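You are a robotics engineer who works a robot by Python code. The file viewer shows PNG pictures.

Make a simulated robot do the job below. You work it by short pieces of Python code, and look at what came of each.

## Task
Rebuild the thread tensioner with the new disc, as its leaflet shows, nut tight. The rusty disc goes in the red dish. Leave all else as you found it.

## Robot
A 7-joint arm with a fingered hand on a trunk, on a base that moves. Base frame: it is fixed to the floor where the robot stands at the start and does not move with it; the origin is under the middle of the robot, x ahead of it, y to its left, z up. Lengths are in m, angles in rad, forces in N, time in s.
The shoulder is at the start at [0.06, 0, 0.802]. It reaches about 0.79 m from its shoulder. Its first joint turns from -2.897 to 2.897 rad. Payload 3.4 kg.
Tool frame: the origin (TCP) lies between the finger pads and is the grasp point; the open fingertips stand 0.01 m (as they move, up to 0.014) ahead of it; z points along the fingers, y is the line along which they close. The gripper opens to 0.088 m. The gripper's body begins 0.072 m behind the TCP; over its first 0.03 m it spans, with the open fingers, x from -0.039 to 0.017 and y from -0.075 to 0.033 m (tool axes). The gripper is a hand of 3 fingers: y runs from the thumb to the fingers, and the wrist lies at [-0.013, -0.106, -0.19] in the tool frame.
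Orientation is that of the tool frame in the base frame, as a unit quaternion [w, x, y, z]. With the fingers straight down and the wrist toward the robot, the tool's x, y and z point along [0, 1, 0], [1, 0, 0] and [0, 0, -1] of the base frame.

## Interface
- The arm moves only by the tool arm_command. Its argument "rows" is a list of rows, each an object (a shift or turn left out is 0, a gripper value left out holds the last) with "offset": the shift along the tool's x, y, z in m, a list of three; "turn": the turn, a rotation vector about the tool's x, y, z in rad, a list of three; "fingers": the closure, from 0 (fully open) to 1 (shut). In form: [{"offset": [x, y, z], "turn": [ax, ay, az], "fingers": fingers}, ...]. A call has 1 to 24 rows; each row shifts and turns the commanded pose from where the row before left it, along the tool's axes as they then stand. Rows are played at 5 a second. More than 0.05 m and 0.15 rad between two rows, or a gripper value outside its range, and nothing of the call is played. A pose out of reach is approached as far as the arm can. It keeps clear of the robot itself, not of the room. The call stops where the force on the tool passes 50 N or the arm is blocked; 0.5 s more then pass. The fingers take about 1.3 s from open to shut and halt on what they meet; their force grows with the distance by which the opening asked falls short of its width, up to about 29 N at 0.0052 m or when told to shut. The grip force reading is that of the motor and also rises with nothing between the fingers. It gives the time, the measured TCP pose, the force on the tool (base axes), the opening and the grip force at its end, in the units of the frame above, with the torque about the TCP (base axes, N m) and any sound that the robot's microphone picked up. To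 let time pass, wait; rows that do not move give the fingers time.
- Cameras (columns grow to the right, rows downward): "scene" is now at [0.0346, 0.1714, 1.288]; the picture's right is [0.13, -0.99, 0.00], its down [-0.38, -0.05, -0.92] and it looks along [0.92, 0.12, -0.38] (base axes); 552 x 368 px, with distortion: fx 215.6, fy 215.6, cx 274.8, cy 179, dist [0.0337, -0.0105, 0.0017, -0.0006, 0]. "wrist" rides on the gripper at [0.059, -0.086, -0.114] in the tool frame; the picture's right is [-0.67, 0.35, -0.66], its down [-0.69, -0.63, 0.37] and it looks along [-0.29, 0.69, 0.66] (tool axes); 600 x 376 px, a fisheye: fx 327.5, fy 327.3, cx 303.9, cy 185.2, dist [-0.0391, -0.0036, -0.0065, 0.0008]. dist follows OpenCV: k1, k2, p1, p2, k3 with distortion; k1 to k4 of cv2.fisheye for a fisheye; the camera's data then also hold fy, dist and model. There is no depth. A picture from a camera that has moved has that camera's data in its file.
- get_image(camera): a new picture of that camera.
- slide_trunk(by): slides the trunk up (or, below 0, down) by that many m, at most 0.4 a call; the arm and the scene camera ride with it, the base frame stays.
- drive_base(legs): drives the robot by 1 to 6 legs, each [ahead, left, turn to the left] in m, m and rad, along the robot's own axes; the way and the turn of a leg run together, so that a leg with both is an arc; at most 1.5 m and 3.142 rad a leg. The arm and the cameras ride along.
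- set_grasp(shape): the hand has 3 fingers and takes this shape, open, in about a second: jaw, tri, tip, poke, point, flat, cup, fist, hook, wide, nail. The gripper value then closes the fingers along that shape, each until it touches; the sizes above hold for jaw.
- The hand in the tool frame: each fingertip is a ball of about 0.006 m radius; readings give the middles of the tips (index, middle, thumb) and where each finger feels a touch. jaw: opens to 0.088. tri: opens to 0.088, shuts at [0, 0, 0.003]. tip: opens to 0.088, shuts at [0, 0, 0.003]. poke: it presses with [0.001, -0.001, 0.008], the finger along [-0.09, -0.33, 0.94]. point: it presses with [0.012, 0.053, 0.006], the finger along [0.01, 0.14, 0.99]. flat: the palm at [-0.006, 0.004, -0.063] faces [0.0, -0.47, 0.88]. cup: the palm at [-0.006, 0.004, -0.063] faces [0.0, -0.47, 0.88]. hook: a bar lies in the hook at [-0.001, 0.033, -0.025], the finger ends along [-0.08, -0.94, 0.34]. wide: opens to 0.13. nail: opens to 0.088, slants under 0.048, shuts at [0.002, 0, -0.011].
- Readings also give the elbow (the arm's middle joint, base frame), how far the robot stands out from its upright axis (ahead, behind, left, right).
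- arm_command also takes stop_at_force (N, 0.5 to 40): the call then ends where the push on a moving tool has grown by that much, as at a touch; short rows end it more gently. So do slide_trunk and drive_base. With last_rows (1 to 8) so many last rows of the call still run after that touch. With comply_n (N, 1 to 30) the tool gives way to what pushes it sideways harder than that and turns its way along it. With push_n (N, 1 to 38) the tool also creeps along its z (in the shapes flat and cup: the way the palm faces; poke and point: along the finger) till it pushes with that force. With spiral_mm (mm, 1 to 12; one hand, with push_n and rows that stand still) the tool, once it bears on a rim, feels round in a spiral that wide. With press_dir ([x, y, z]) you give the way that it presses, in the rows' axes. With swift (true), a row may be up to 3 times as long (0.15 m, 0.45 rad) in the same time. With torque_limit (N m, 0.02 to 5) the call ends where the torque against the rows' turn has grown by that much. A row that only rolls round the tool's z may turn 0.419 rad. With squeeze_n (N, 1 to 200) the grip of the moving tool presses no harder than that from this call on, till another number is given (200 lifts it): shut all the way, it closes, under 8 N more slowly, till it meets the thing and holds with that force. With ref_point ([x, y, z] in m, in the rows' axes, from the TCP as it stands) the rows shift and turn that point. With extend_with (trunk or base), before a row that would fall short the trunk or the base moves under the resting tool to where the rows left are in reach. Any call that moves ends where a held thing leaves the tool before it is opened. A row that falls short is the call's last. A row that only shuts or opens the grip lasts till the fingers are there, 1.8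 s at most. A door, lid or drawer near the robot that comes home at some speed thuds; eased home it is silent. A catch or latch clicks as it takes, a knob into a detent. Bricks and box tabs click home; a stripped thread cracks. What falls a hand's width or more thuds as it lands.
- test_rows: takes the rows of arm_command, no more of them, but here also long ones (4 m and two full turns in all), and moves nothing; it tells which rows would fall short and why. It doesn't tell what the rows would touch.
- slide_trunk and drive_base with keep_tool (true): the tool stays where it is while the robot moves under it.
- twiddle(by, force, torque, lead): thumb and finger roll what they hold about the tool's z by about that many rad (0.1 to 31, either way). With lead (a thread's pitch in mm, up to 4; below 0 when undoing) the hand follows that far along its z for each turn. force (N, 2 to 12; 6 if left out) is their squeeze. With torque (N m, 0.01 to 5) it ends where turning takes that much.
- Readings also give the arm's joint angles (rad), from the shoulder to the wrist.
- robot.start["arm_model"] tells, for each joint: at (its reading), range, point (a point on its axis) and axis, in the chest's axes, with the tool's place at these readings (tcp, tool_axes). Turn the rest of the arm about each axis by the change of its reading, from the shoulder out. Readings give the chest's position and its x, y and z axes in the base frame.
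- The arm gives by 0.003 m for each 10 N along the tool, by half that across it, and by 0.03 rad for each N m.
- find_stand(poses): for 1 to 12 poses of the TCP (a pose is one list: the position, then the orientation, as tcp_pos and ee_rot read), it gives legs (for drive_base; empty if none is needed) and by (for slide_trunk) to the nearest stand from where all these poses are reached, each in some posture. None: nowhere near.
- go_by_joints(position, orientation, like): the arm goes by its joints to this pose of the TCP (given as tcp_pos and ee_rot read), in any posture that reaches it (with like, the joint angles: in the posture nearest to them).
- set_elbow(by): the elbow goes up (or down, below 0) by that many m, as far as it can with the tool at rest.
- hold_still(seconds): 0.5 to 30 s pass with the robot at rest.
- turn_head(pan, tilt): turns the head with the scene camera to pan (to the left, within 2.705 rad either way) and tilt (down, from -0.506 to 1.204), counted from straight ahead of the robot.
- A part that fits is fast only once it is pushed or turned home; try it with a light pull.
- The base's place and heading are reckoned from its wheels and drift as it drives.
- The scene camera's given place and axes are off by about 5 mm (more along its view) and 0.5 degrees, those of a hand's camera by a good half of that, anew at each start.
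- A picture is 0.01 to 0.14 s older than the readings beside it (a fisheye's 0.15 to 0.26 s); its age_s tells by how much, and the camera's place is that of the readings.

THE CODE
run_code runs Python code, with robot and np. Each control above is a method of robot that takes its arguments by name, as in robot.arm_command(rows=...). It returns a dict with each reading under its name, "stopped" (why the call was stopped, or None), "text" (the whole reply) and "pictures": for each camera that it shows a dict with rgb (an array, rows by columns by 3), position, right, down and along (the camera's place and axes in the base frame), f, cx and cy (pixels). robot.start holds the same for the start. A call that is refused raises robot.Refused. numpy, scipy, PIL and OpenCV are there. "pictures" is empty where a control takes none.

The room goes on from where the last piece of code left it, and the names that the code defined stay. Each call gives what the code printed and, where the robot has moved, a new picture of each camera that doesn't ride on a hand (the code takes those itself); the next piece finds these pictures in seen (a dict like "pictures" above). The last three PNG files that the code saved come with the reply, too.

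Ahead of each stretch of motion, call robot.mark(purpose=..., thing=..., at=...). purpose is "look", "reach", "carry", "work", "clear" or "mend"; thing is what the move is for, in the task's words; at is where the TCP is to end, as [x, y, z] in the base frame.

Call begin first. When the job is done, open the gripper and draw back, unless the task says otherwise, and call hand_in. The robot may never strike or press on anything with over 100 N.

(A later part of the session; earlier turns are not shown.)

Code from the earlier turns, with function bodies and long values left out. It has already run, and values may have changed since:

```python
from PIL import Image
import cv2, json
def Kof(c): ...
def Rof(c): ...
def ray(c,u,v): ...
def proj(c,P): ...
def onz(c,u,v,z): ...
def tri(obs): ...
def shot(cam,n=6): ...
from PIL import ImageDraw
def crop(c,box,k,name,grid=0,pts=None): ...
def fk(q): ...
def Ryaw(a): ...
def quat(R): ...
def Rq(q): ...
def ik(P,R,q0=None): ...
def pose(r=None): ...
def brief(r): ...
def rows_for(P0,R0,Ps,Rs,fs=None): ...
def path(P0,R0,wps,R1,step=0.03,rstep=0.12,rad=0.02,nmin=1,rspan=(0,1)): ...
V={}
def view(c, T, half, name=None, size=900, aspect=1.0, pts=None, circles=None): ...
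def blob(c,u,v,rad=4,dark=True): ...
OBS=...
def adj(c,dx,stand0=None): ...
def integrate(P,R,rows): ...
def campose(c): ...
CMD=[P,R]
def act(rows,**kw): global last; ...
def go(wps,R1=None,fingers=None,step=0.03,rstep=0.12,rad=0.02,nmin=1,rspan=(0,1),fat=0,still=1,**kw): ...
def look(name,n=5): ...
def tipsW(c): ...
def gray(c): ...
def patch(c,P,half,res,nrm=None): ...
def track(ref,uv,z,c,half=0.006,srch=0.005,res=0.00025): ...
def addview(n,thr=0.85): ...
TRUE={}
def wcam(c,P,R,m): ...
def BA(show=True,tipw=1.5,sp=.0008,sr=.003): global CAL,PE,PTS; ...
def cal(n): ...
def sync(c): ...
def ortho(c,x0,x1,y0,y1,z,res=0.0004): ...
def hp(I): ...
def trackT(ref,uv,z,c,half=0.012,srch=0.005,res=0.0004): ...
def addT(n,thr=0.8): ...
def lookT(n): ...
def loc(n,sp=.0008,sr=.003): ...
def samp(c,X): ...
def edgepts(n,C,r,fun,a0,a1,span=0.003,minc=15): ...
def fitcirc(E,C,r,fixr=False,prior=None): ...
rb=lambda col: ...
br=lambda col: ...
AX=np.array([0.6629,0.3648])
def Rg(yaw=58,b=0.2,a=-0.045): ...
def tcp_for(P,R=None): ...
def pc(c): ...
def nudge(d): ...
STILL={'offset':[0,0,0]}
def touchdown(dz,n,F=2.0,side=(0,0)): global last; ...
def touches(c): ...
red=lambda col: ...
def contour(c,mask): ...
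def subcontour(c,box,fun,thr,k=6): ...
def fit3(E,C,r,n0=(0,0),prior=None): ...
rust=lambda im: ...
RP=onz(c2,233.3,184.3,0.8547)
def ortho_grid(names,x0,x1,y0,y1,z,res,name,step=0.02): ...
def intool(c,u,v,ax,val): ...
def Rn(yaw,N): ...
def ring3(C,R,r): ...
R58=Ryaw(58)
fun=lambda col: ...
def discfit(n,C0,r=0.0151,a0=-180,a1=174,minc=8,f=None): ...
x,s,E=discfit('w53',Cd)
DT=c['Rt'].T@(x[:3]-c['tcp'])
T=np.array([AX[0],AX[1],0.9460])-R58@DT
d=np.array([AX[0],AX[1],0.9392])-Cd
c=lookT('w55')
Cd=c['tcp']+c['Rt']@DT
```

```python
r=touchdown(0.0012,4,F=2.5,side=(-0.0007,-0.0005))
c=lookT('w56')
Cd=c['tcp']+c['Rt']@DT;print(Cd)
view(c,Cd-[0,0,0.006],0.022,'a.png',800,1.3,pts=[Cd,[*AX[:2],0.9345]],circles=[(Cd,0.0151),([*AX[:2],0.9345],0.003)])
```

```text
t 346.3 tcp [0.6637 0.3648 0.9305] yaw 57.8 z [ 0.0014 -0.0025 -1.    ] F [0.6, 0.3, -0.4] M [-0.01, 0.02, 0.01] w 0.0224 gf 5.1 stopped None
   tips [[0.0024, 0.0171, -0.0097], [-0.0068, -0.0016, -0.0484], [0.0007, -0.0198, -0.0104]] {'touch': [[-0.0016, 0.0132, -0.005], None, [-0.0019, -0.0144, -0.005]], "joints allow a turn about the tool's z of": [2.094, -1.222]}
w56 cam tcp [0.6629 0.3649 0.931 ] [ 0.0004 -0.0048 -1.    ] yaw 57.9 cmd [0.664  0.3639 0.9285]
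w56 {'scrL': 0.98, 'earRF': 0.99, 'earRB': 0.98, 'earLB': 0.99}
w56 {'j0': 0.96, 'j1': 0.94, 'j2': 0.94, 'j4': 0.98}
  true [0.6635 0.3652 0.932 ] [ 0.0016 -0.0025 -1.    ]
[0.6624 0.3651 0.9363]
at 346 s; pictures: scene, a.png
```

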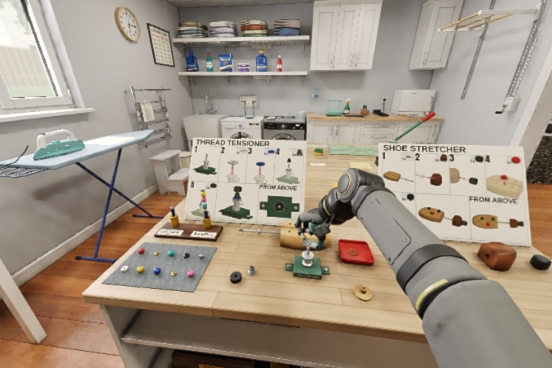

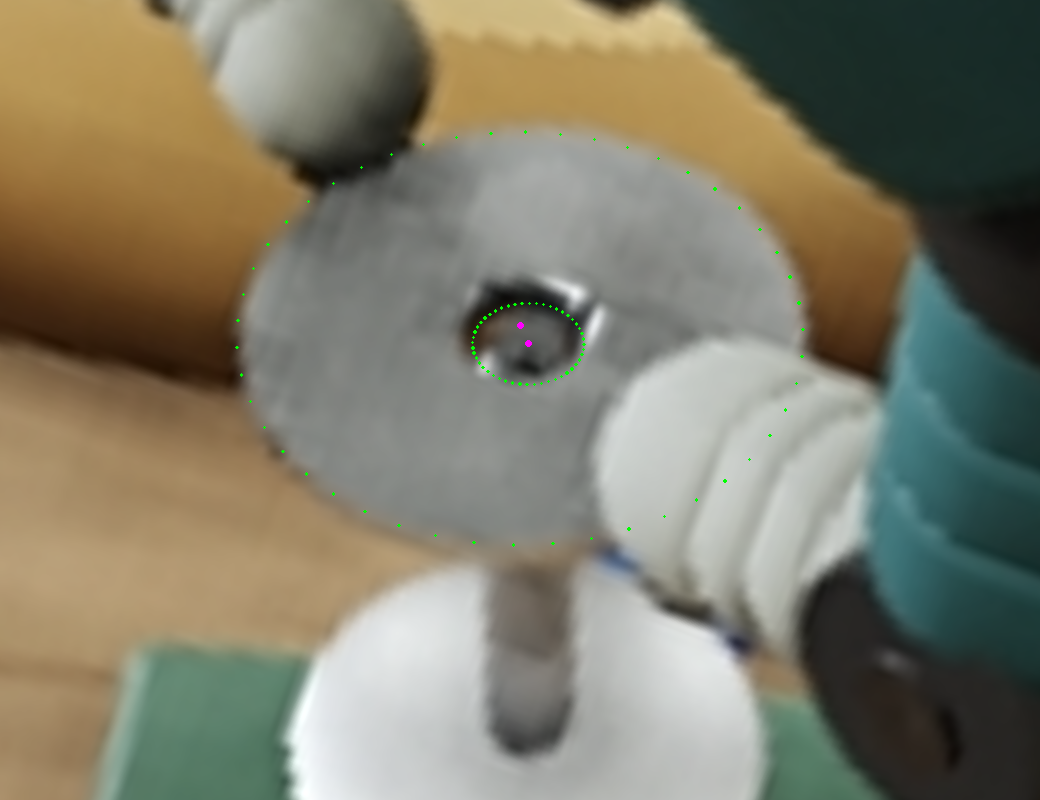

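```python
r=touchdown(0.002,5,F=2.5,side=(0.0003,-0.0001))
c=lookT('w57')
Cd=c['tcp']+c['Rt']@DT;print(Cd)
view(c,Cd,0.026,'a.png',800,1.3,pts=[Cd,[*AX[:2],0.9345]],circles=[(Cd,0.0151),([*AX[:2],0.9345],0.003)])
```

```text
t 347.9 tcp [0.6643 0.3629 0.9198] yaw 57.8 z [ 0.0014 -0.0025 -1.    ] F [0.0, 1.4, 0.5] M [0.01, -0.01, -0.01] w 0.0224 gf 5.0 stopped None
   tips [[0.0024, 0.0171, -0.0097], [-0.0068, -0.0016, -0.0484], [0.0007, -0.0198, -0.0104]] {'touch': [[-0.0012, 0.013, -0.0054], None, [-0.0019, -0.015, -0.0051]], "joints allow a turn about the tool's z of": [2.094, -1.222]}
w57 cam tcp [0.6642 0.3644 0.9198] [ 0.0016 -0.0036 -1.    ] yaw 57.9 cmd [0.6643 0.3638 0.9185]
w57 {'scrL': 0.97, 'earRF': 0.99, 'earRB': 0.98, 'earLB': 0.99}
w57 {'j0': 0.96, 'j1': 0.92, 'j2': 0.93}
  true [0.6643 0.3642 0.9201] [ 0.0016 -0.0024 -1.    ]
[0.6631 0.364  0.9243]
at 348 s; pictures: scene, a.png
```

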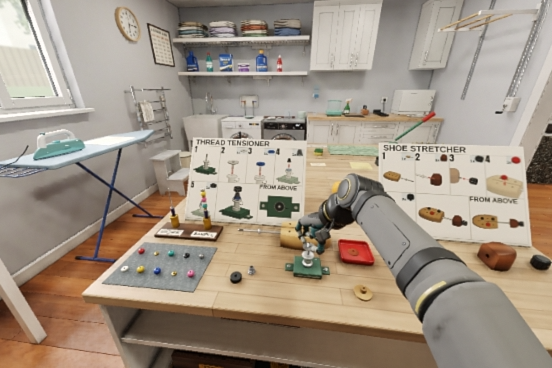

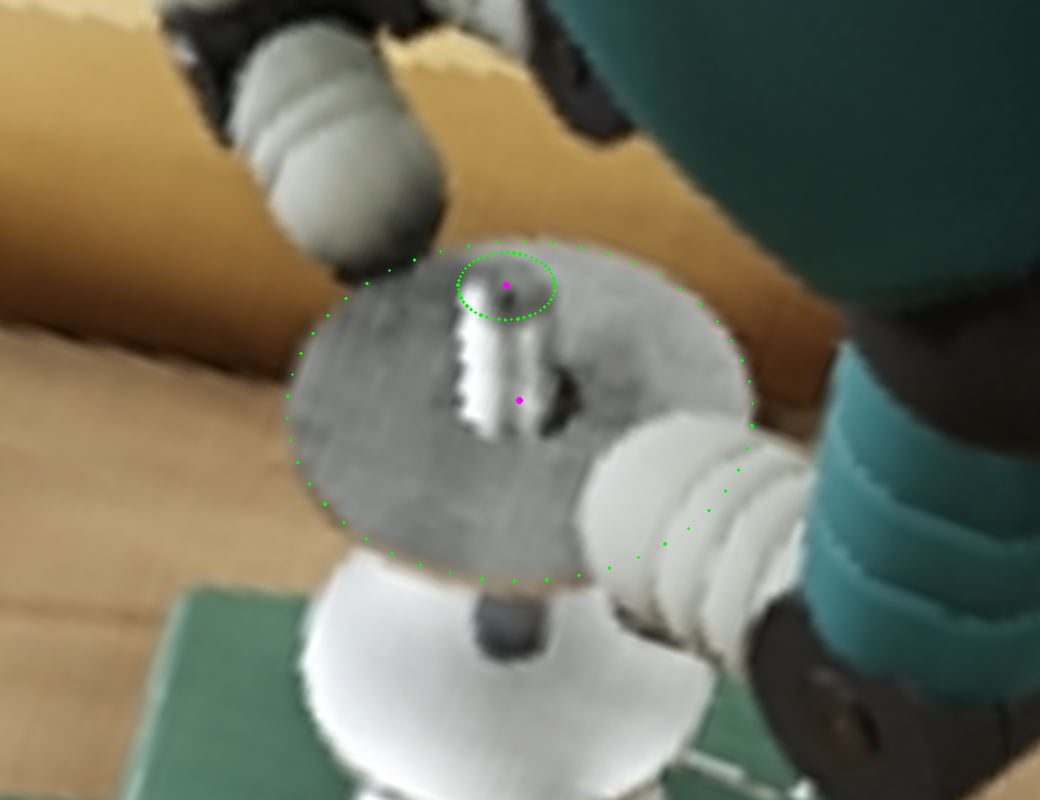

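```python
act([{'offset':[0,0,0],'fingers':0.6},STILL])
robot.mark(purpose='clear',thing='new disc',at=[0.6643,0.3640,0.945])
act([nudge([0,0.0003,0.008]),nudge([0,0,0.010]),nudge([0,0,0.009]),STILL,STILL])
c=lookT('w58')
S=np.array([*AX[:2],0.9037])
view(c,S,0.03,'a.png',800,1.3,pts=[[*AX[:2],0.9345]],circles=[(S,0.0151)])
view(c,RP,0.05,'b.png',800,1.3,circles=[(RP,0.012)])
```

```text
t 349.2 tcp [0.6642 0.3625 0.9195] yaw 57.8 z [ 0.0014 -0.0025 -1.    ] F [1.4, -0.3, -0.5] M [-0.02, 0.04, -0.04] w 0.0365 gf 0.0 stopped None
   tips [[0.001, 0.0234, -0.0114], [-0.0069, -0.0032, -0.0403], [-0.0006, -0.0243, -0.0126]] {'mean force': [0.27, 0.69, -0.15], "joints allow a turn about the tool's z of": [2.094, -1.222]}
t 350.4 tcp [0.6642 0.364  0.9454] yaw 57.8 z [-0.0011 -0.0038 -1.    ] F [-1.2, 0.2, -0.8] M [0.01, -0.02, 0.02] w 0.0368 gf 0.1 stopped None
   tips [[0.001, 0.0234, -0.0114], [-0.0069, -0.0032, -0.0403], [-0.0006, -0.0243, -0.0126]] {'mean force': [0.03, -0.01, 0.41], "joints allow a turn about the tool's z of": [1.92, -1.047]}
w58 cam tcp [0.6634 0.3636 0.9454] [ 0.0002 -0.005  -1.    ] yaw 57.8 cmd [0.6643 0.3641 0.9455]
w58 {'scrL': 0.97, 'earRF': 0.99, 'earRB': 0.98, 'earLB': 0.99, 'mat': 0.99}
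w58 {'j0': 0.97, 'j1': 0.95, 'j2': 0.95, 'j4': 0.98}
  true [0.6639 0.364  0.9447] [ 0.0009 -0.0056 -1.    ]
at 350 s; pictures: scene, a.png, b.png
```

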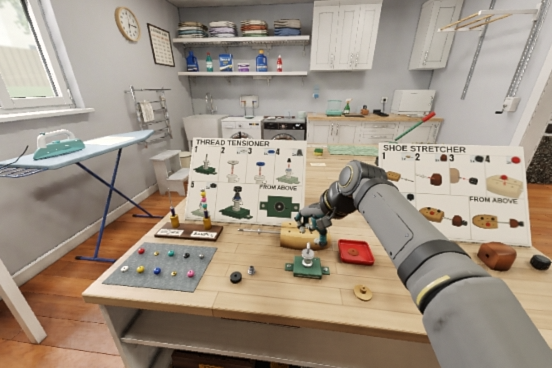

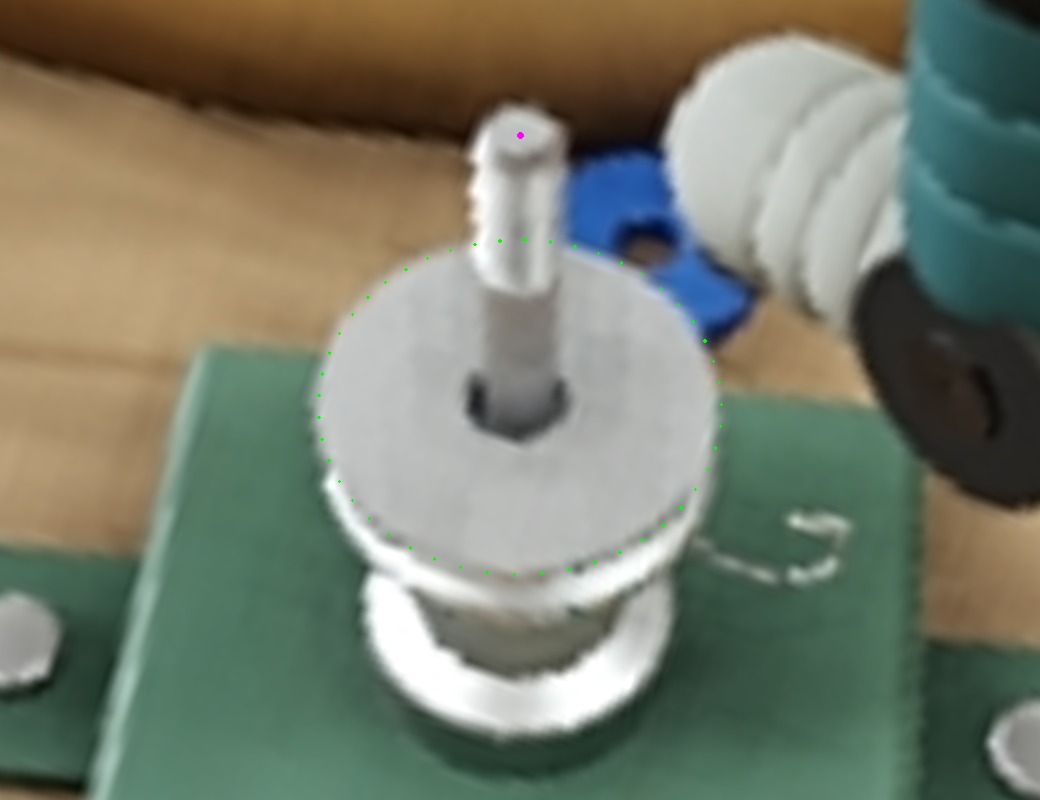

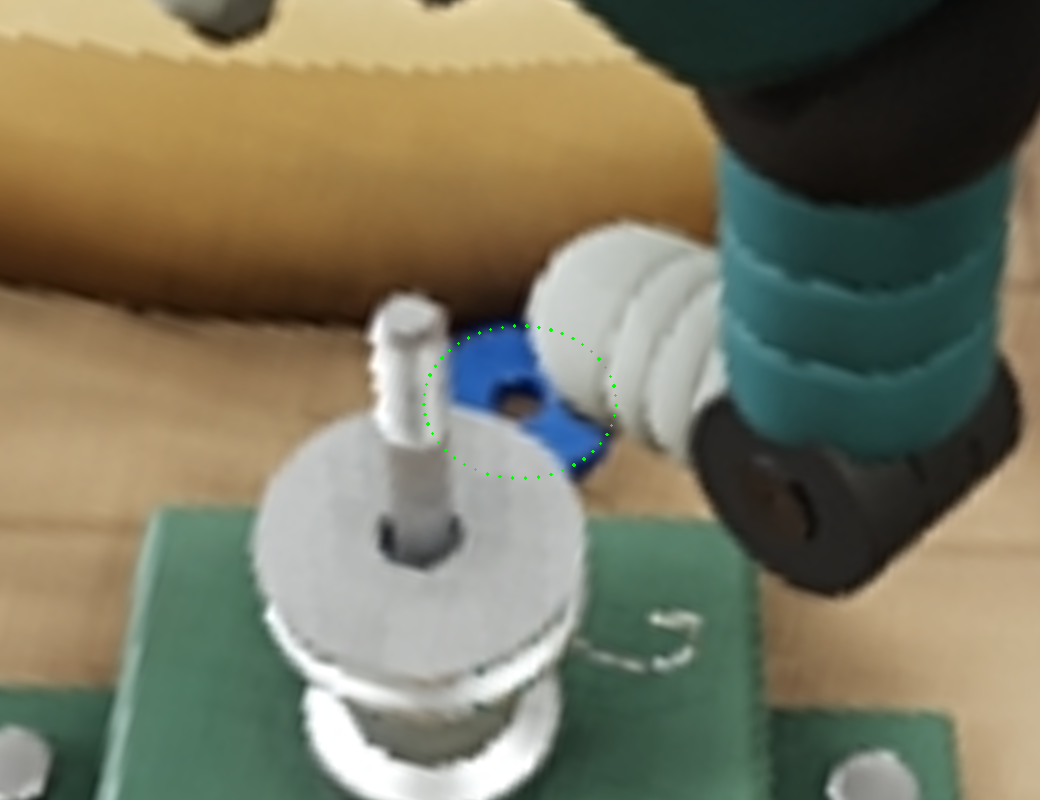

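```python
for n in V:
    c=cal(n);p=np.array(c['position']);d=p-RP
    print(n,np.round([d@[0.9563,0.2924,0],d@[-0.2924,0.9563,0],d[2]],3),end=' | ')
ims=[view(cal(n),RP+[0,0,0.015],0.06,None,600,1.2,circles=[(RP,0.012)]) for n in('w49','w53','w1','w12')]
Image.fromarray(np.vstack([np.hstack([np.array(i) for i in ims[:2]]),np.hstack([np.array(i) for i in ims[2:]])])).save('a.png')
cc=shot('wrist',1)
```

```text
w1 [-0.2    0.061  0.331] | w2 [-0.169 -0.004  0.283] | s0 [-0.708  0.001  0.43 ] | s1 [-0.492  0.033  0.43 ] | w0 [-0.421 -0.057  0.332] | w3 [-0.163 -0.007  0.224] | w4 [-0.161 -0.008  0.204] | w5 [-0.128 -0.07   0.203] | w6 [-0.13  -0.069  0.205] | w7 [-0.116 -0.081  0.206] | w8 [-0.145  0.062  0.206] | w9 [-0.125 -0.074  0.211] | w10 [-0.168  0.029  0.237] | w11 [-0.215  0.169  0.125] | w12 [-0.215  0.169  0.124] | w13 [-0.16  -0.006  0.214] | w14 [-0.159 -0.006  0.179] | w15 [-0.159 -0.007  0.217] | w16 [-0.186  0.135  0.123] | w17 [-0.185  0.134  0.122] | w18 [-0.16  -0.007  0.191] | w19 [-0.16  -0.007  0.174] | w20 [-0.161 -0.007  0.184] | w21 [-0.161 -0.007  0.183] | w22 [-0.148 -0.026  0.178] | w23 [-0.148 -0.028  0.178] | w24 [-0.146 -0.028  0.192] | w25 [-0.124 -0.056  0.148] | w26 [-0.123 -0.054  0.141] | w27 [-0.123 -0.054  0.14 ] | w28 [-0.148 -0.026  0.173] | w29 [-0.147 -0.026  0.173] | w30 [-0.145 -0.026  0.176] | w31 [-0.145 -0.026  0.176] | w32 [-0.146 -0.025  0.195] | w33 [-0.159 -0.004  0.167] | w34 [-0.16  -0.004  0.167] | w35 [-0.16  -0.003  0.184] | w36 [-0.161 -0.004  0.167] | w37 [-0.162 -0.005  0.166] | w38 [-0.162 -0.006  0.162] | w39 [-0.162 -0.005  0.168] | w40 [-0.163 -0.006  0.186] | w41 [-0.163 -0.008  0.204] | s2 [-0.491  0.033  0.43 ] | w42 [-0.145 -0.027  0.186] | w43 [-0.145 -0.027  0.186] | w44 [-0.106 -0.011  0.144] | w45 [-0.105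 -0.013  0.136] | w46 [-0.104 -0.012  0.137] | w47 [-0.103 -0.015  0.16 ] | w48 [-0.083 -0.135  0.114] | w49 [-0.216 -0.13   0.147] | s3 [-0.492  0.033  0.43 ] | w50 [-0.214 -0.13   0.128] | w51 [-0.213 -0.13   0.126] | w52 [-0.213 -0.13   0.126] | w53 [-0.215 -0.13   0.151] | w54 [-0.159 -0.005  0.205] | w55 [-0.158 -0.005  0.197] | w56 [-0.159 -0.005  0.194] | w57 [-0.159 -0.007  0.182] | w58 [-0.159 -0.006  0.207] |
at 350 s; pictures: a.png
```

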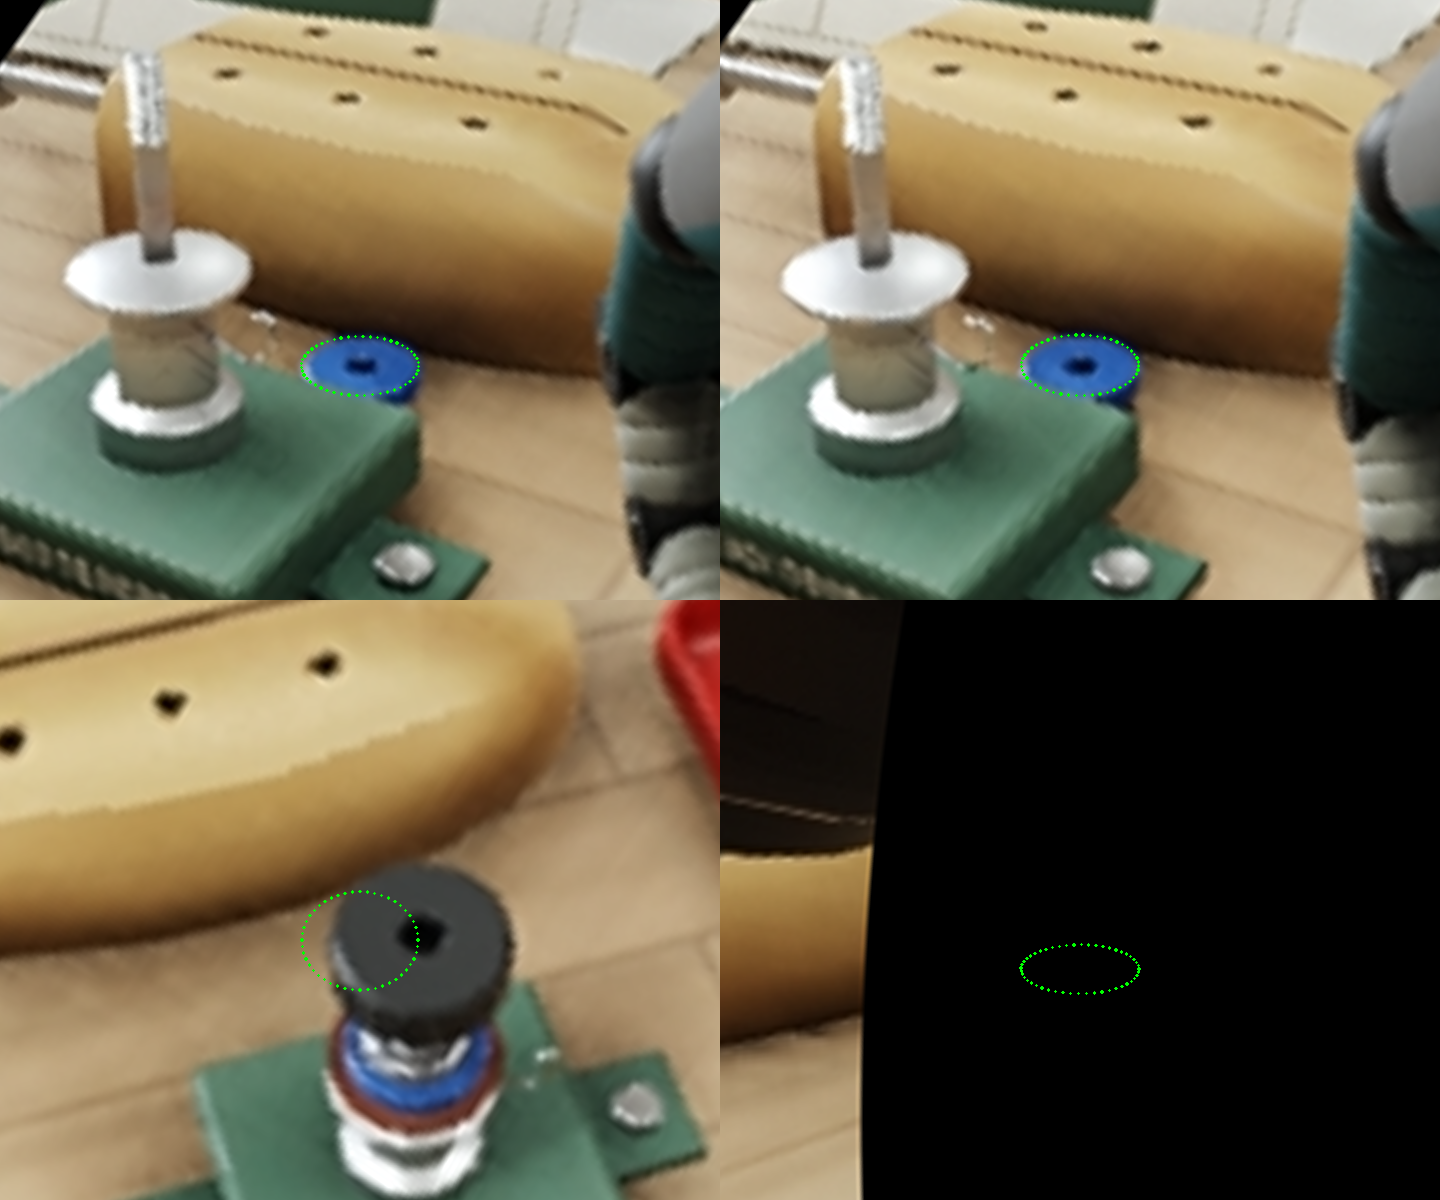

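```python
nn=np.array([0.9563,0.2924,0]);tt=np.array([-0.2924,0.9563,0]);zz=np.array([0,0,1.])
def NTZ(n,t_,z): return n*nn+t_*tt+z*zz
for k in('h1','h2','h3','h5','lfscr'): print(k,np.round([PTS[k]@nn,PTS[k]@tt,PTS[k][2]],4))
print('ring',RP@nn,RP@tt,RP[2])
def wall(n,N=0.803):
    c=cal(n);T_,Z_=np.meshgrid(np.linspace(0.23,0.08,750),np.linspace(0.915,0.835,400))
    P=N*nn+T_[...,None]*tt+Z_[...,None]*zz
    uv=proj(c,P.reshape(-1,3)).reshape(400,750,2).astype(np.float32)
    im=Image.fromarray(cv2.remap(c['rgb'],uv[...,0],uv[...,1],cv2.INTER_CUBIC));d=ImageDraw.Draw(im)
    for z in np.arange(0.84,0.911,0.01):
        y=(0.915-z)/0.08*399;d.line([(0,y),(750,y)],fill=(255,0,255) if abs(z-0.85)<1e-6 else (0,255,255),width=1);d.text((2,y-10),'%.2f'%z,fill=(255,0,255))
    for t_ in np.arange(0.09,0.23,0.02):
        x=(0.23-t_)/0.15*749;d.line([(x,0),(x,10)],fill=(255,0,255));d.text((x+2,10),'%.2f'%t_,fill=(255,0,255))
    p=np.array(c['position']);d.text((300,380),'%s cam n %.3f z %.3f'%(n,p@nn,p[2]),fill=(255,0,0));print(n,p@nn,p@tt,p[2])
    return np.array(im)
ims=[wall(n) for n in('w51','w1','w2','w58','w44','w16')]
Image.fromarray(np.vstack([np.hstack(ims[i:i+2]) for i in(0,2,4)])).save('a.png');cc=shot('wrist',1)
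```

```text
h1 [0.8328 0.2078 0.8958]
h2 [0.8338 0.1756 0.8949]
h3 [0.8337 0.1435 0.8955]
h5 [0.8719 0.1764 0.8953]
lfscr [0.947  0.3073 0.9108]
ring 0.7940441917966274 0.14827898847879958 0.8547
w51 0.5811806304160388 0.01827174238356673 0.9804882934844532
w1 0.5942837593990261 0.20974797612407142 1.1860755189202068
w2 0.62481584408507 0.1439252302378416 1.1375153531928455
w58 0.635179063283379 0.14204512667751817 1.0614424276722574
w44 0.6883259221495682 0.13693567438702983 0.9990034423813786
w16 0.6082346989802897 0.28285128010410343 0.9772763051013144
at 350 s; pictures: a.png
```

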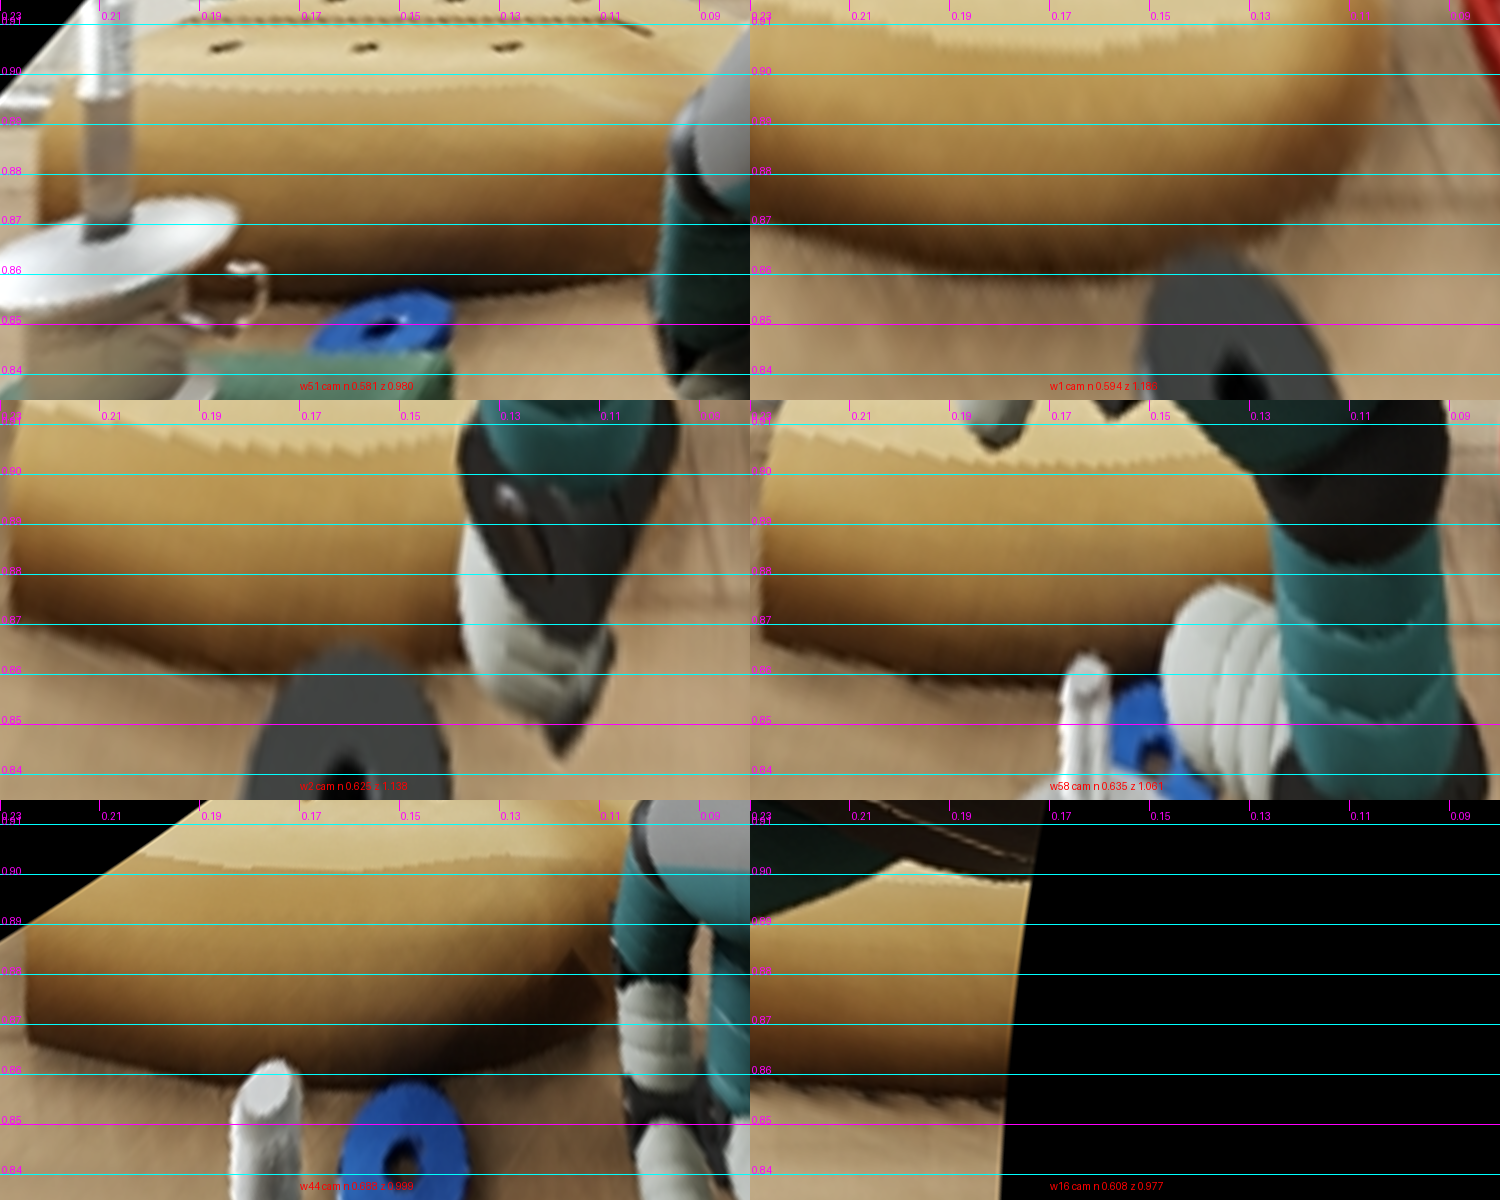

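```python
c=cal('w58')
tp=proj(c,tipsW(c));print(tp)
crop(c,(230,100,450,376),4,'a.png',grid=10,pts=tp)
s4=shot('scene',3);crop(s4,(270,160,400,290),8,'b.png',grid=10)
for yaw,b in((112,-0.25),(116,-0.2),(107,-0.28)):
    R=Rg(yaw,b,0);P=np.array([RP[0],RP[1],0.847])
    Ps,Rs=path(*CMD,[P+[0,0,0.1],P],R,0.03,0.12,0.02,1,(0,0.6))
    print(yaw,b,robot.test_rows(rows=rows_for(*CMD,Ps,Rs,[None]*len(Ps)))['text'])
```

```text
[[321.7681 203.1271]
 [363.6474 236.322 ]
 [289.7977 281.1009]]
112 -0.25 every row is in reach
fingertips at the last pose, as now bent (base frame): [[0.703, 0.395, 0.858], [0.714, 0.371, 0.888], [0.722, 0.351, 0.859]]
116 -0.2 every row is in reach
fingertips at the last pose, as now bent (base frame): [[0.702, 0.395, 0.858], [0.716, 0.371, 0.888], [0.724, 0.352, 0.859]]
107 -0.28 every row is in reach
fingertips at the last pose, as now bent (base frame): [[0.705, 0.396, 0.858], [0.713, 0.37, 0.888], [0.72, 0.351, 0.859]]
at 350 s; pictures: scene, a.png, b.png
```

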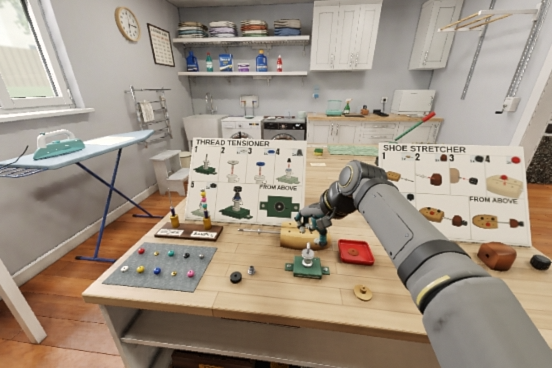

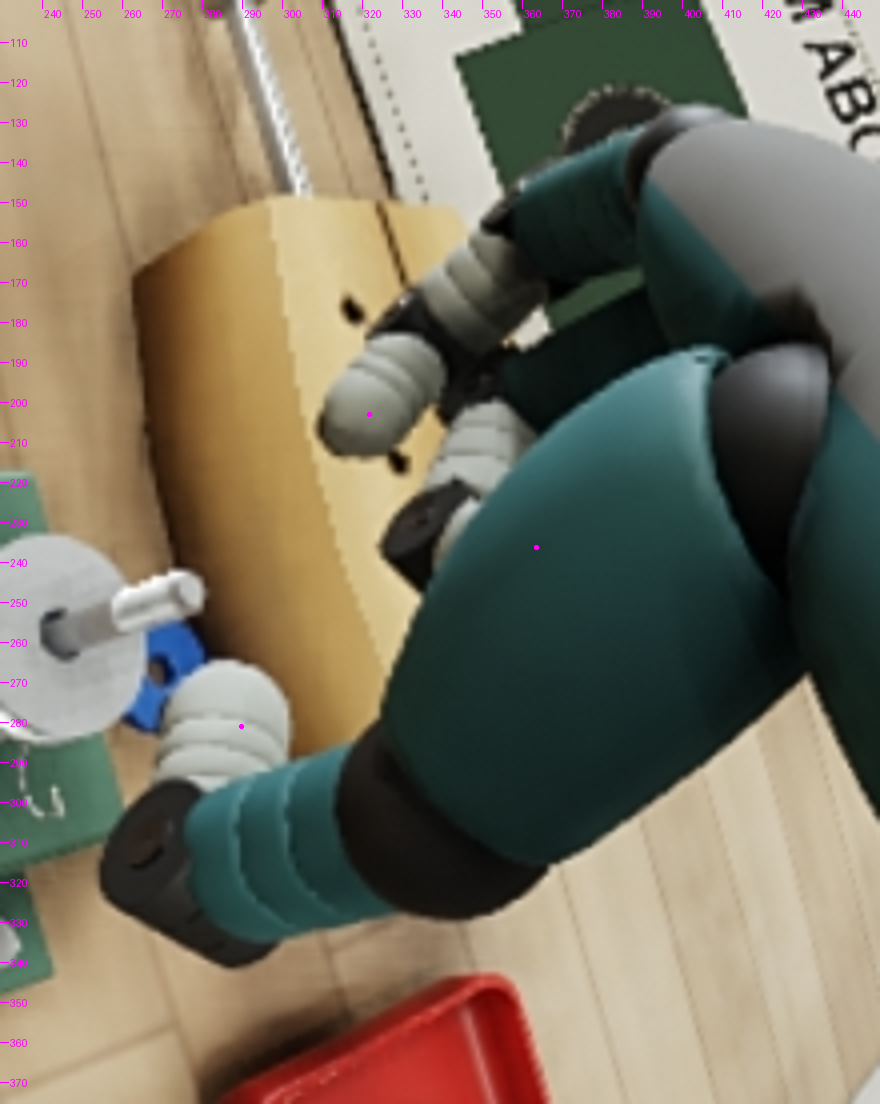

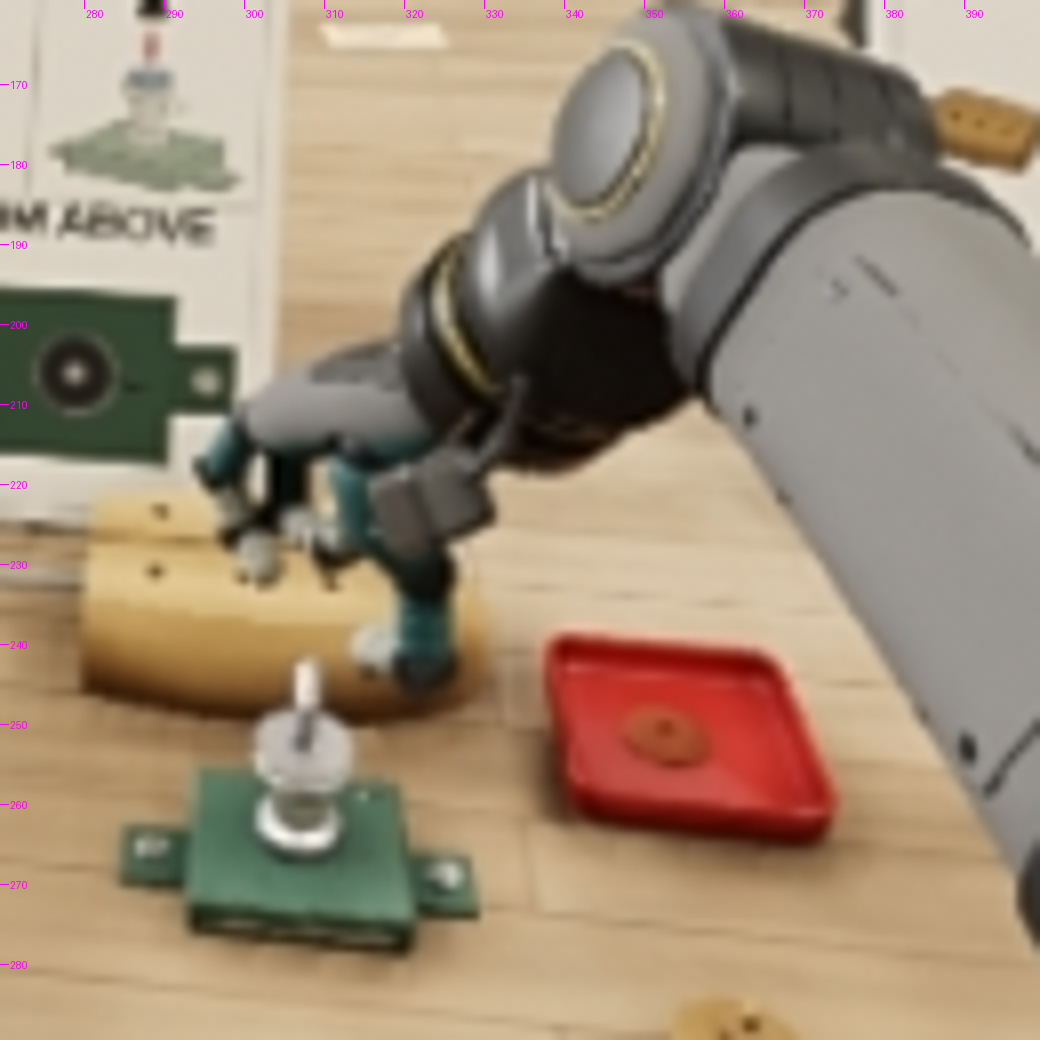

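```python
J={'mDIP':((338,235),-0.009,.0075),'mPIP':((350,198),-0.012,.009),'iDIP':((334,184),0.004,.0075),'iPIP':((364,155),0.008,.009),'iMCP':((402,141),0.011,.011),'tIP':((279,317),-0.002,.0095),'tMCP':((340,302),0.002,.011),'tCMC':((420,205),0.005,.015)}
JT={k:(intool(c,*uv,0,x),r) for k,(uv,x,r) in J.items()}
for k,v in JT.items():print(k,v)
JT['mMCP']=(np.array([-0.013,JT['iMCP'][0][1],JT['iMCP'][0][2]]),0.011)
JT['iT']=(np.array([0.001,0.0234,-0.0114]),.006);JT['tT']=(np.array([-0.0006,-0.0243,-0.0126]),.006);JT['mT']=(np.array([-0.0069,-0.0032,-0.0403]),.006)
B=[('iT','iDIP'),('iDIP','iPIP'),('iPIP','iMCP'),('mT','mDIP'),('mDIP','mPIP'),('mPIP','mMCP'),('tT','tIP'),('tIP','tMCP'),('tMCP','tCMC')]
SP=[(a+b,JT[a][0]*(1-s)+JT[b][0]*s,JT[a][1]*(1-s)+JT[b][1]*s) for a,b in B for s in np.linspace(0,1,7)]
for y in np.linspace(-0.06,0.03,10):
    for z in(-0.08,-0.09,-0.10): SP.append(('palm',np.array([0.008,y,z]),0.011));SP.append(('palm',np.array([-0.028,y,z]),0.011))
def clear(P,R):
    out={}
    def put(o,d,k):
        if o not in out or d<out[o][0]: out[o]=(round(d*1000,1),k) if False else (d,k)
    for k,p,r in SP:
        X=P+R@p;n,t_,z=X@nn,X@tt,X[2]
        w=0.806+np.interp(t_,[0.09,0.11,0.13,0.15,0.17,0.20,0.23],[0.025,0.010,0.003,0.0005,0,0.003,0.009])+max(0,z-0.88)*0.3
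        put('last',np.hypot(max(w-n,0),max(z-0.895,0))-r,k)
        put('base',np.linalg.norm([max(n-0.768,0),max(0.12-t_,t_-0.19,0),max(z-0.866,0)])-r,k)
        rr=np.hypot(X[0]-AX[0],X[1]-AX[1])
        put('post',np.hypot(max(rr-0.003,0),max(z-0.9345,0))-r,k);put('disc',np.hypot(max(rr-0.015,0),max(z-0.904,0))-r,k)
        if k not in('iTiDIP','tTtIP'): put('bench',z-0.85-r,k)
    return {o:(round(d*1000,1),k) for o,(d,k) in out.items()}
for yaw in(107,112,117,122):
    for b in(-0.15,-0.22,-0.28):
        R=Rg(yaw,b,0);P=np.array([RP[0],RP[1],0.8565])-R@np.array([0.001,-0.001,-0.0102])-0.001*nn
        print(yaw,b,clear(P,R))
```

```text
mDIP (array([-0.009 ,  0.0068, -0.0204]), 0.0075)
mPIP (array([-0.012 ,  0.0392, -0.0144]), 0.009)
iDIP (array([ 0.004 ,  0.0306, -0.0198]), 0.0075)
iPIP (array([ 0.008 ,  0.0353, -0.0412]), 0.009)
iMCP (array([ 0.011 ,  0.0221, -0.0671]), 0.011)
tIP (array([-0.002 , -0.0415, -0.0146]), 0.0095)
tMCP (array([ 0.002 , -0.0417, -0.0497]), 0.011)
tCMC (array([ 0.005 , -0.0135, -0.0752]), 0.015)
107 -0.15 {'last': (np.float64(-6.4), 'mDIPmPIP'), 'base': (np.float64(11.3), 'iDIPiPIP'), 'post': (np.float64(19.9), 'palm'), 'disc': (np.float64(12.9), 'iPIPiMCP'), 'bench': (np.float64(1.8), 'tIPtMCP')}
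107 -0.22 {'last': (np.float64(-6.0), 'mDIPmPIP'), 'base': (np.float64(10.0), 'iDIPiPIP'), 'post': (np.float64(13.7), 'palm'), 'disc': (np.float64(9.3), 'iPIPiMCP'), 'bench': (np.float64(2.0), 'tIPtMCP')}
107 -0.28 {'last': (np.float64(-5.5), 'mDIPmPIP'), 'base': (np.float64(8.7), 'iDIPiPIP'), 'post': (np.float64(8.4), 'palm'), 'disc': (np.float64(6.2), 'iPIPiMCP'), 'bench': (np.float64(2.1), 'tIPtMCP')}
112 -0.15 {'last': (np.float64(-3.2), 'mDIPmPIP'), 'base': (np.float64(8.7), 'iDIPiPIP'), 'post': (np.float64(18.8), 'palm'), 'disc': (np.float64(10.6), 'iPIPiMCP'), 'bench': (np.float64(1.8), 'tIPtMCP')}
112 -0.22 {'last': (np.float64(-2.5), 'mDIPmPIP'), 'base': (np.float64(7.5), 'iDIPiPIP'), 'post': (np.float64(12.7), 'palm'), 'disc': (np.float64(6.8), 'iPIPiMCP'), 'bench': (np.float64(2.0), 'tIPtMCP')}
112 -0.28 {'last': (np.float64(-1.9), 'mDIPmPIP'), 'base': (np.float64(6.3), 'iDIPiPIP'), 'post': (np.float64(7.3), 'palm'), 'disc': (np.float64(3.5), 'iPIPiMCP'), 'bench': (np.float64(2.1), 'tIPtMCP')}
117 -0.15 {'last': (np.float64(-1.3), 'mDIPmPIP'), 'base': (np.float64(6.1), 'iDIPiPIP'), 'post': (np.float64(18.0), 'palm'), 'disc': (np.float64(8.3), 'iPIPiMCP'), 'bench': (np.float64(1.8), 'tIPtMCP')}
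117 -0.22 {'last': (np.float64(-0.6), 'mDIPmPIP'), 'base': (np.float64(4.9), 'iDIPiPIP'), 'post': (np.float64(12.0), 'palm'), 'disc': (np.float64(4.4), 'iPIPiMCP'), 'bench': (np.float64(2.0), 'tIPtMCP')}
117 -0.28 {'last': (np.float64(0.0), 'mDIPmPIP'), 'base': (np.float64(3.9), 'iDIPiPIP'), 'post': (np.float64(6.7), 'palm'), 'disc': (np.float64(1.0), 'iPIPiMCP'), 'bench': (np.float64(2.1), 'tIPtMCP')}
122 -0.15 {'last': (np.float64(-0.3), 'mTmDIP'), 'base': (np.float64(3.8), 'iDIPiPIP'), 'post': (np.float64(16.1), 'palm'), 'disc': (np.float64(6.3), 'iPIPiMCP'), 'bench': (np.float64(1.8), 'tIPtMCP')}
122 -0.22 {'last': (np.float64(0.5), 'mTmDIP'), 'base': (np.float64(2.6), 'iDIPiPIP'), 'post': (np.float64(10.1), 'palm'), 'disc': (np.float64(2.3), 'iPIPiMCP'), 'bench': (np.float64(2.0), 'tIPtMCP')}
122 -0.28 {'last': (np.float64(1.2), 'mTmDIP'), 'base': (np.float64(1.6), 'iDIPiPIP'), 'post': (np.float64(4.7), 'palm'), 'disc': (np.float64(-1.2), 'iPIPiMCP'), 'bench': (np.float64(2.1), 'tIPtMCP')}
at 350 s; pictures: none, as the robot has not moved
```

```python
J['mDIP']=((338,235),-0.007,.0075);J['mPIP']=((350,198),-0.007,.008);J['iDIP']=((334,184),0.002,.007);J['iPIP']=((364,155),0.004,.008);J['iMCP']=((402,141),0.007,.011)
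for k,(uv,x,r) in J.items(): JT[k]=(intool(cal('w58'),*uv,0,x),r)
JT['mMCP']=(np.array([-0.013,JT['iMCP'][0][1],JT['iMCP'][0][2]]),0.011)
SP=[s for s in SP if s[0]=='palm']+[(a+b,JT[a][0]*(1-s)+JT[b][0]*s,JT[a][1]*(1-s)+JT[b][1]*s) for a,b in B for s in np.linspace(0,1,7)]
RR=Rg(115,-0.2,0)
PB=np.array([0.001,-0.001,-0.0102])
TR=np.array([RP[0],RP[1],0.8565])-RR@PB-0.0007*nn;print(TR,clear(TR,RR))
H=TR+[0,0,0.016]-0.002*nn
wps=[H+[0,0,0.082]-0.012*nn,H+[0,0,0.04]-0.001*nn,H]
Ps,Rs=path(*CMD,wps,RR,0.012,0.10,0.02,1,(0,0.55));print(len(Ps))
worst={}
for P,R in zip(Ps,Rs):
    for o,(d,k) in clear(P,R).items():
        if o not in worst or d<worst[o][0]: worst[o]=(float(d),k,P.round(3))
print(worst)
if min(v[0] for v in worst.values())>1.5 and len(Ps)<=22:
    robot.mark(purpose='reach',thing='blue ring',at=[float(x) for x in TR])
    go(wps,RR,fingers=0.61,step=0.012,rstep=0.10,rad=0.02,rspan=(0,0.55),still=2)
    c=lookT('w59')
    view(c,RP+[0,0,0.01],0.04,'a.png',800,1.3,pts=tipsW(c),circles=[(RP,0.012)])
    Image.fromarray(c['rgb']).resize((1200,752),Image.BICUBIC).save('b.png')
```

```text
[0.7176 0.3759 0.8467] {'last': (np.float64(1.0), 'mTmDIP'), 'base': (np.float64(8.1), 'iDIPiPIP'), 'post': (np.float64(14.3), 'palm'), 'disc': (np.float64(13.5), 'iPIPiMCP'), 'bench': (np.float64(1.9), 'tIPtMCP')}
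24
{'last': (5.1, 'mTmDIP', array([0.716, 0.375, 0.863])), 'base': (13.3, 'iTiDIP', array([0.716, 0.375, 0.863])), 'post': (15.2, 'palm', array([0.716, 0.375, 0.863])), 'disc': (18.6, 'iPIPiMCP', array([0.716, 0.375, 0.863])), 'bench': (17.9, 'tIPtMCP', array([0.716, 0.375, 0.863]))}
at 350 s; pictures: none, as the robot has not moved
```

```python
Ps,Rs=path(*CMD,wps,RR,0.014,0.125,0.02,1,(0,0.6));print(len(Ps))
worst={}
for P,R in zip(Ps,Rs):
    for o,(d,k) in clear(P,R).items():
        if o not in worst or d<worst[o][0]: worst[o]=(float(d),k,P.round(3))
print(worst)
if min(v[0] for v in worst.values())>1.5 and len(Ps)<=22:
    robot.mark(purpose='reach',thing='blue ring',at=[float(x) for x in TR])
    go(wps,RR,fingers=0.61,step=0.014,rstep=0.125,rad=0.02,rspan=(0,0.6),still=2)
    c=lookT('w59')
    view(c,RP+[0,0,0.01],0.04,'a.png',800,1.3,pts=tipsW(c),circles=[(RP,0.012)])
    Image.fromarray(c['rgb']).resize((1200,752),Image.BICUBIC).save('b.png')
```

```text
17
{'last': (5.1, 'mTmDIP', array([0.716, 0.375, 0.863])), 'base': (13.3, 'iTiDIP', array([0.716, 0.375, 0.863])), 'post': (15.2, 'palm', array([0.716, 0.375, 0.863])), 'disc': (18.6, 'iPIPiMCP', array([0.716, 0.375, 0.863])), 'bench': (17.9, 'tIPtMCP', array([0.716, 0.375, 0.863]))}
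t 354.3 tcp [0.7157 0.3778 0.8634] yaw 114.7 z [ 0.1762  0.0794 -0.9811] F [-0.4, 0.7, -0.5] M [0.0, -0.01, 0.0] w 0.0356 gf 0.0 stopped None
   tips [[0.0014, 0.0231, -0.0117], [-0.0069, -0.0029, -0.0385], [0.0005, -0.0237, -0.0125]] {'mean force': [0.32, 0.02, 0.47], "joints allow a turn about the tool's z of": [1.396, -0.349]}
w59 cam tcp [0.7153 0.3776 0.8639] [ 0.1748  0.0802 -0.9813] yaw 114.8 cmd [0.7157 0.3754 0.8627]
w59 {'earRB': 0.88, 'h5': 0.97}
w59 {'j2': 0.92}
  true [0.7151 0.38   0.864 ] [ 0.1731  0.0781 -0.9818]
at 354 s; pictures: scene, a.png, b.png
```

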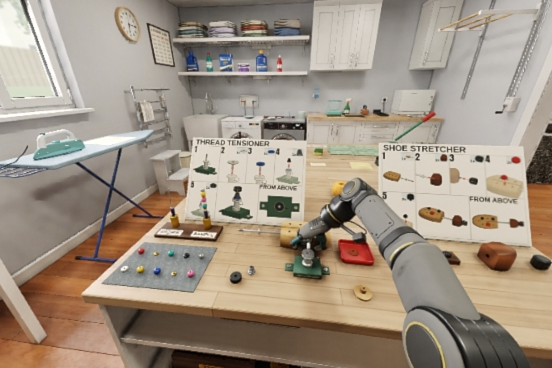

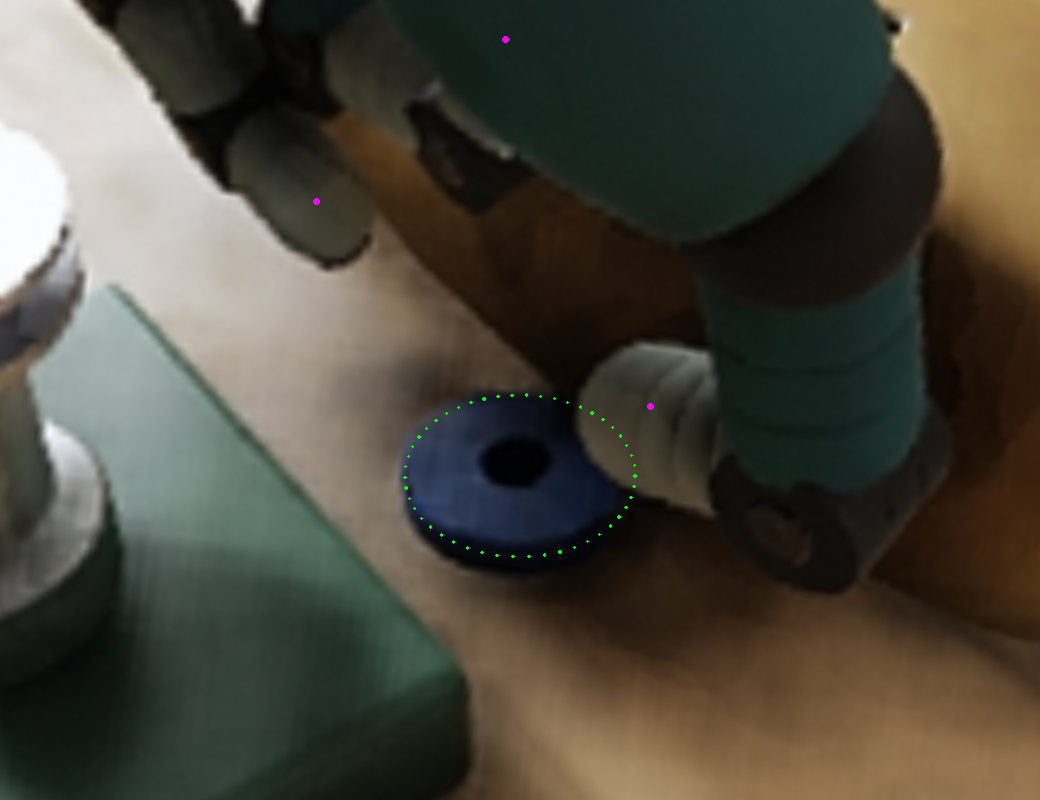

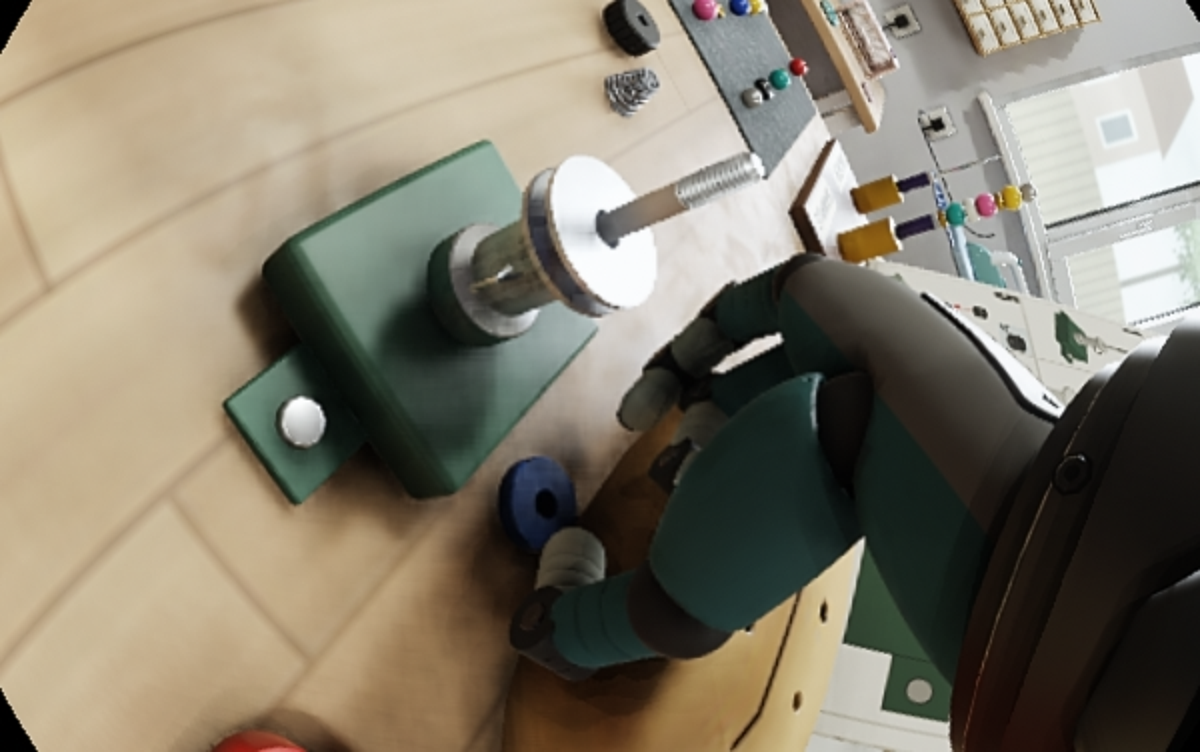

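```python
cl=TRUE.pop('w59');c=cal('w59')
for k in list(OBS):
    OBS[k].pop('w59',None)
print(c['tcp'])
crop(c,(235,215,310,290),12,'a.png',grid=5,pts=proj(c,ring3(RP,np.eye(3),0.012)))
print('post top',proj(c,[[*AX[:2],0.9345],[*AX[:2],0.9037],PTS['scrR']]))
crop(c,(130,60,400,230),4,'b.png',grid=10,pts=np.vstack([proj(c,[[*AX[:2],0.9345],[*AX[:2],0.9037],PTS['scrR']]),proj(c,ring3([*AX[:2],0.9037],np.eye(3),0.0151))]))
cc=shot('wrist',1)
```

```text
[0.7155 0.3777 0.8637]
post top [[379.9558  80.9917]
 [305.6035 112.2652]
 [152.8886 208.8634]]
at 354 s; pictures: a.png, b.png
```

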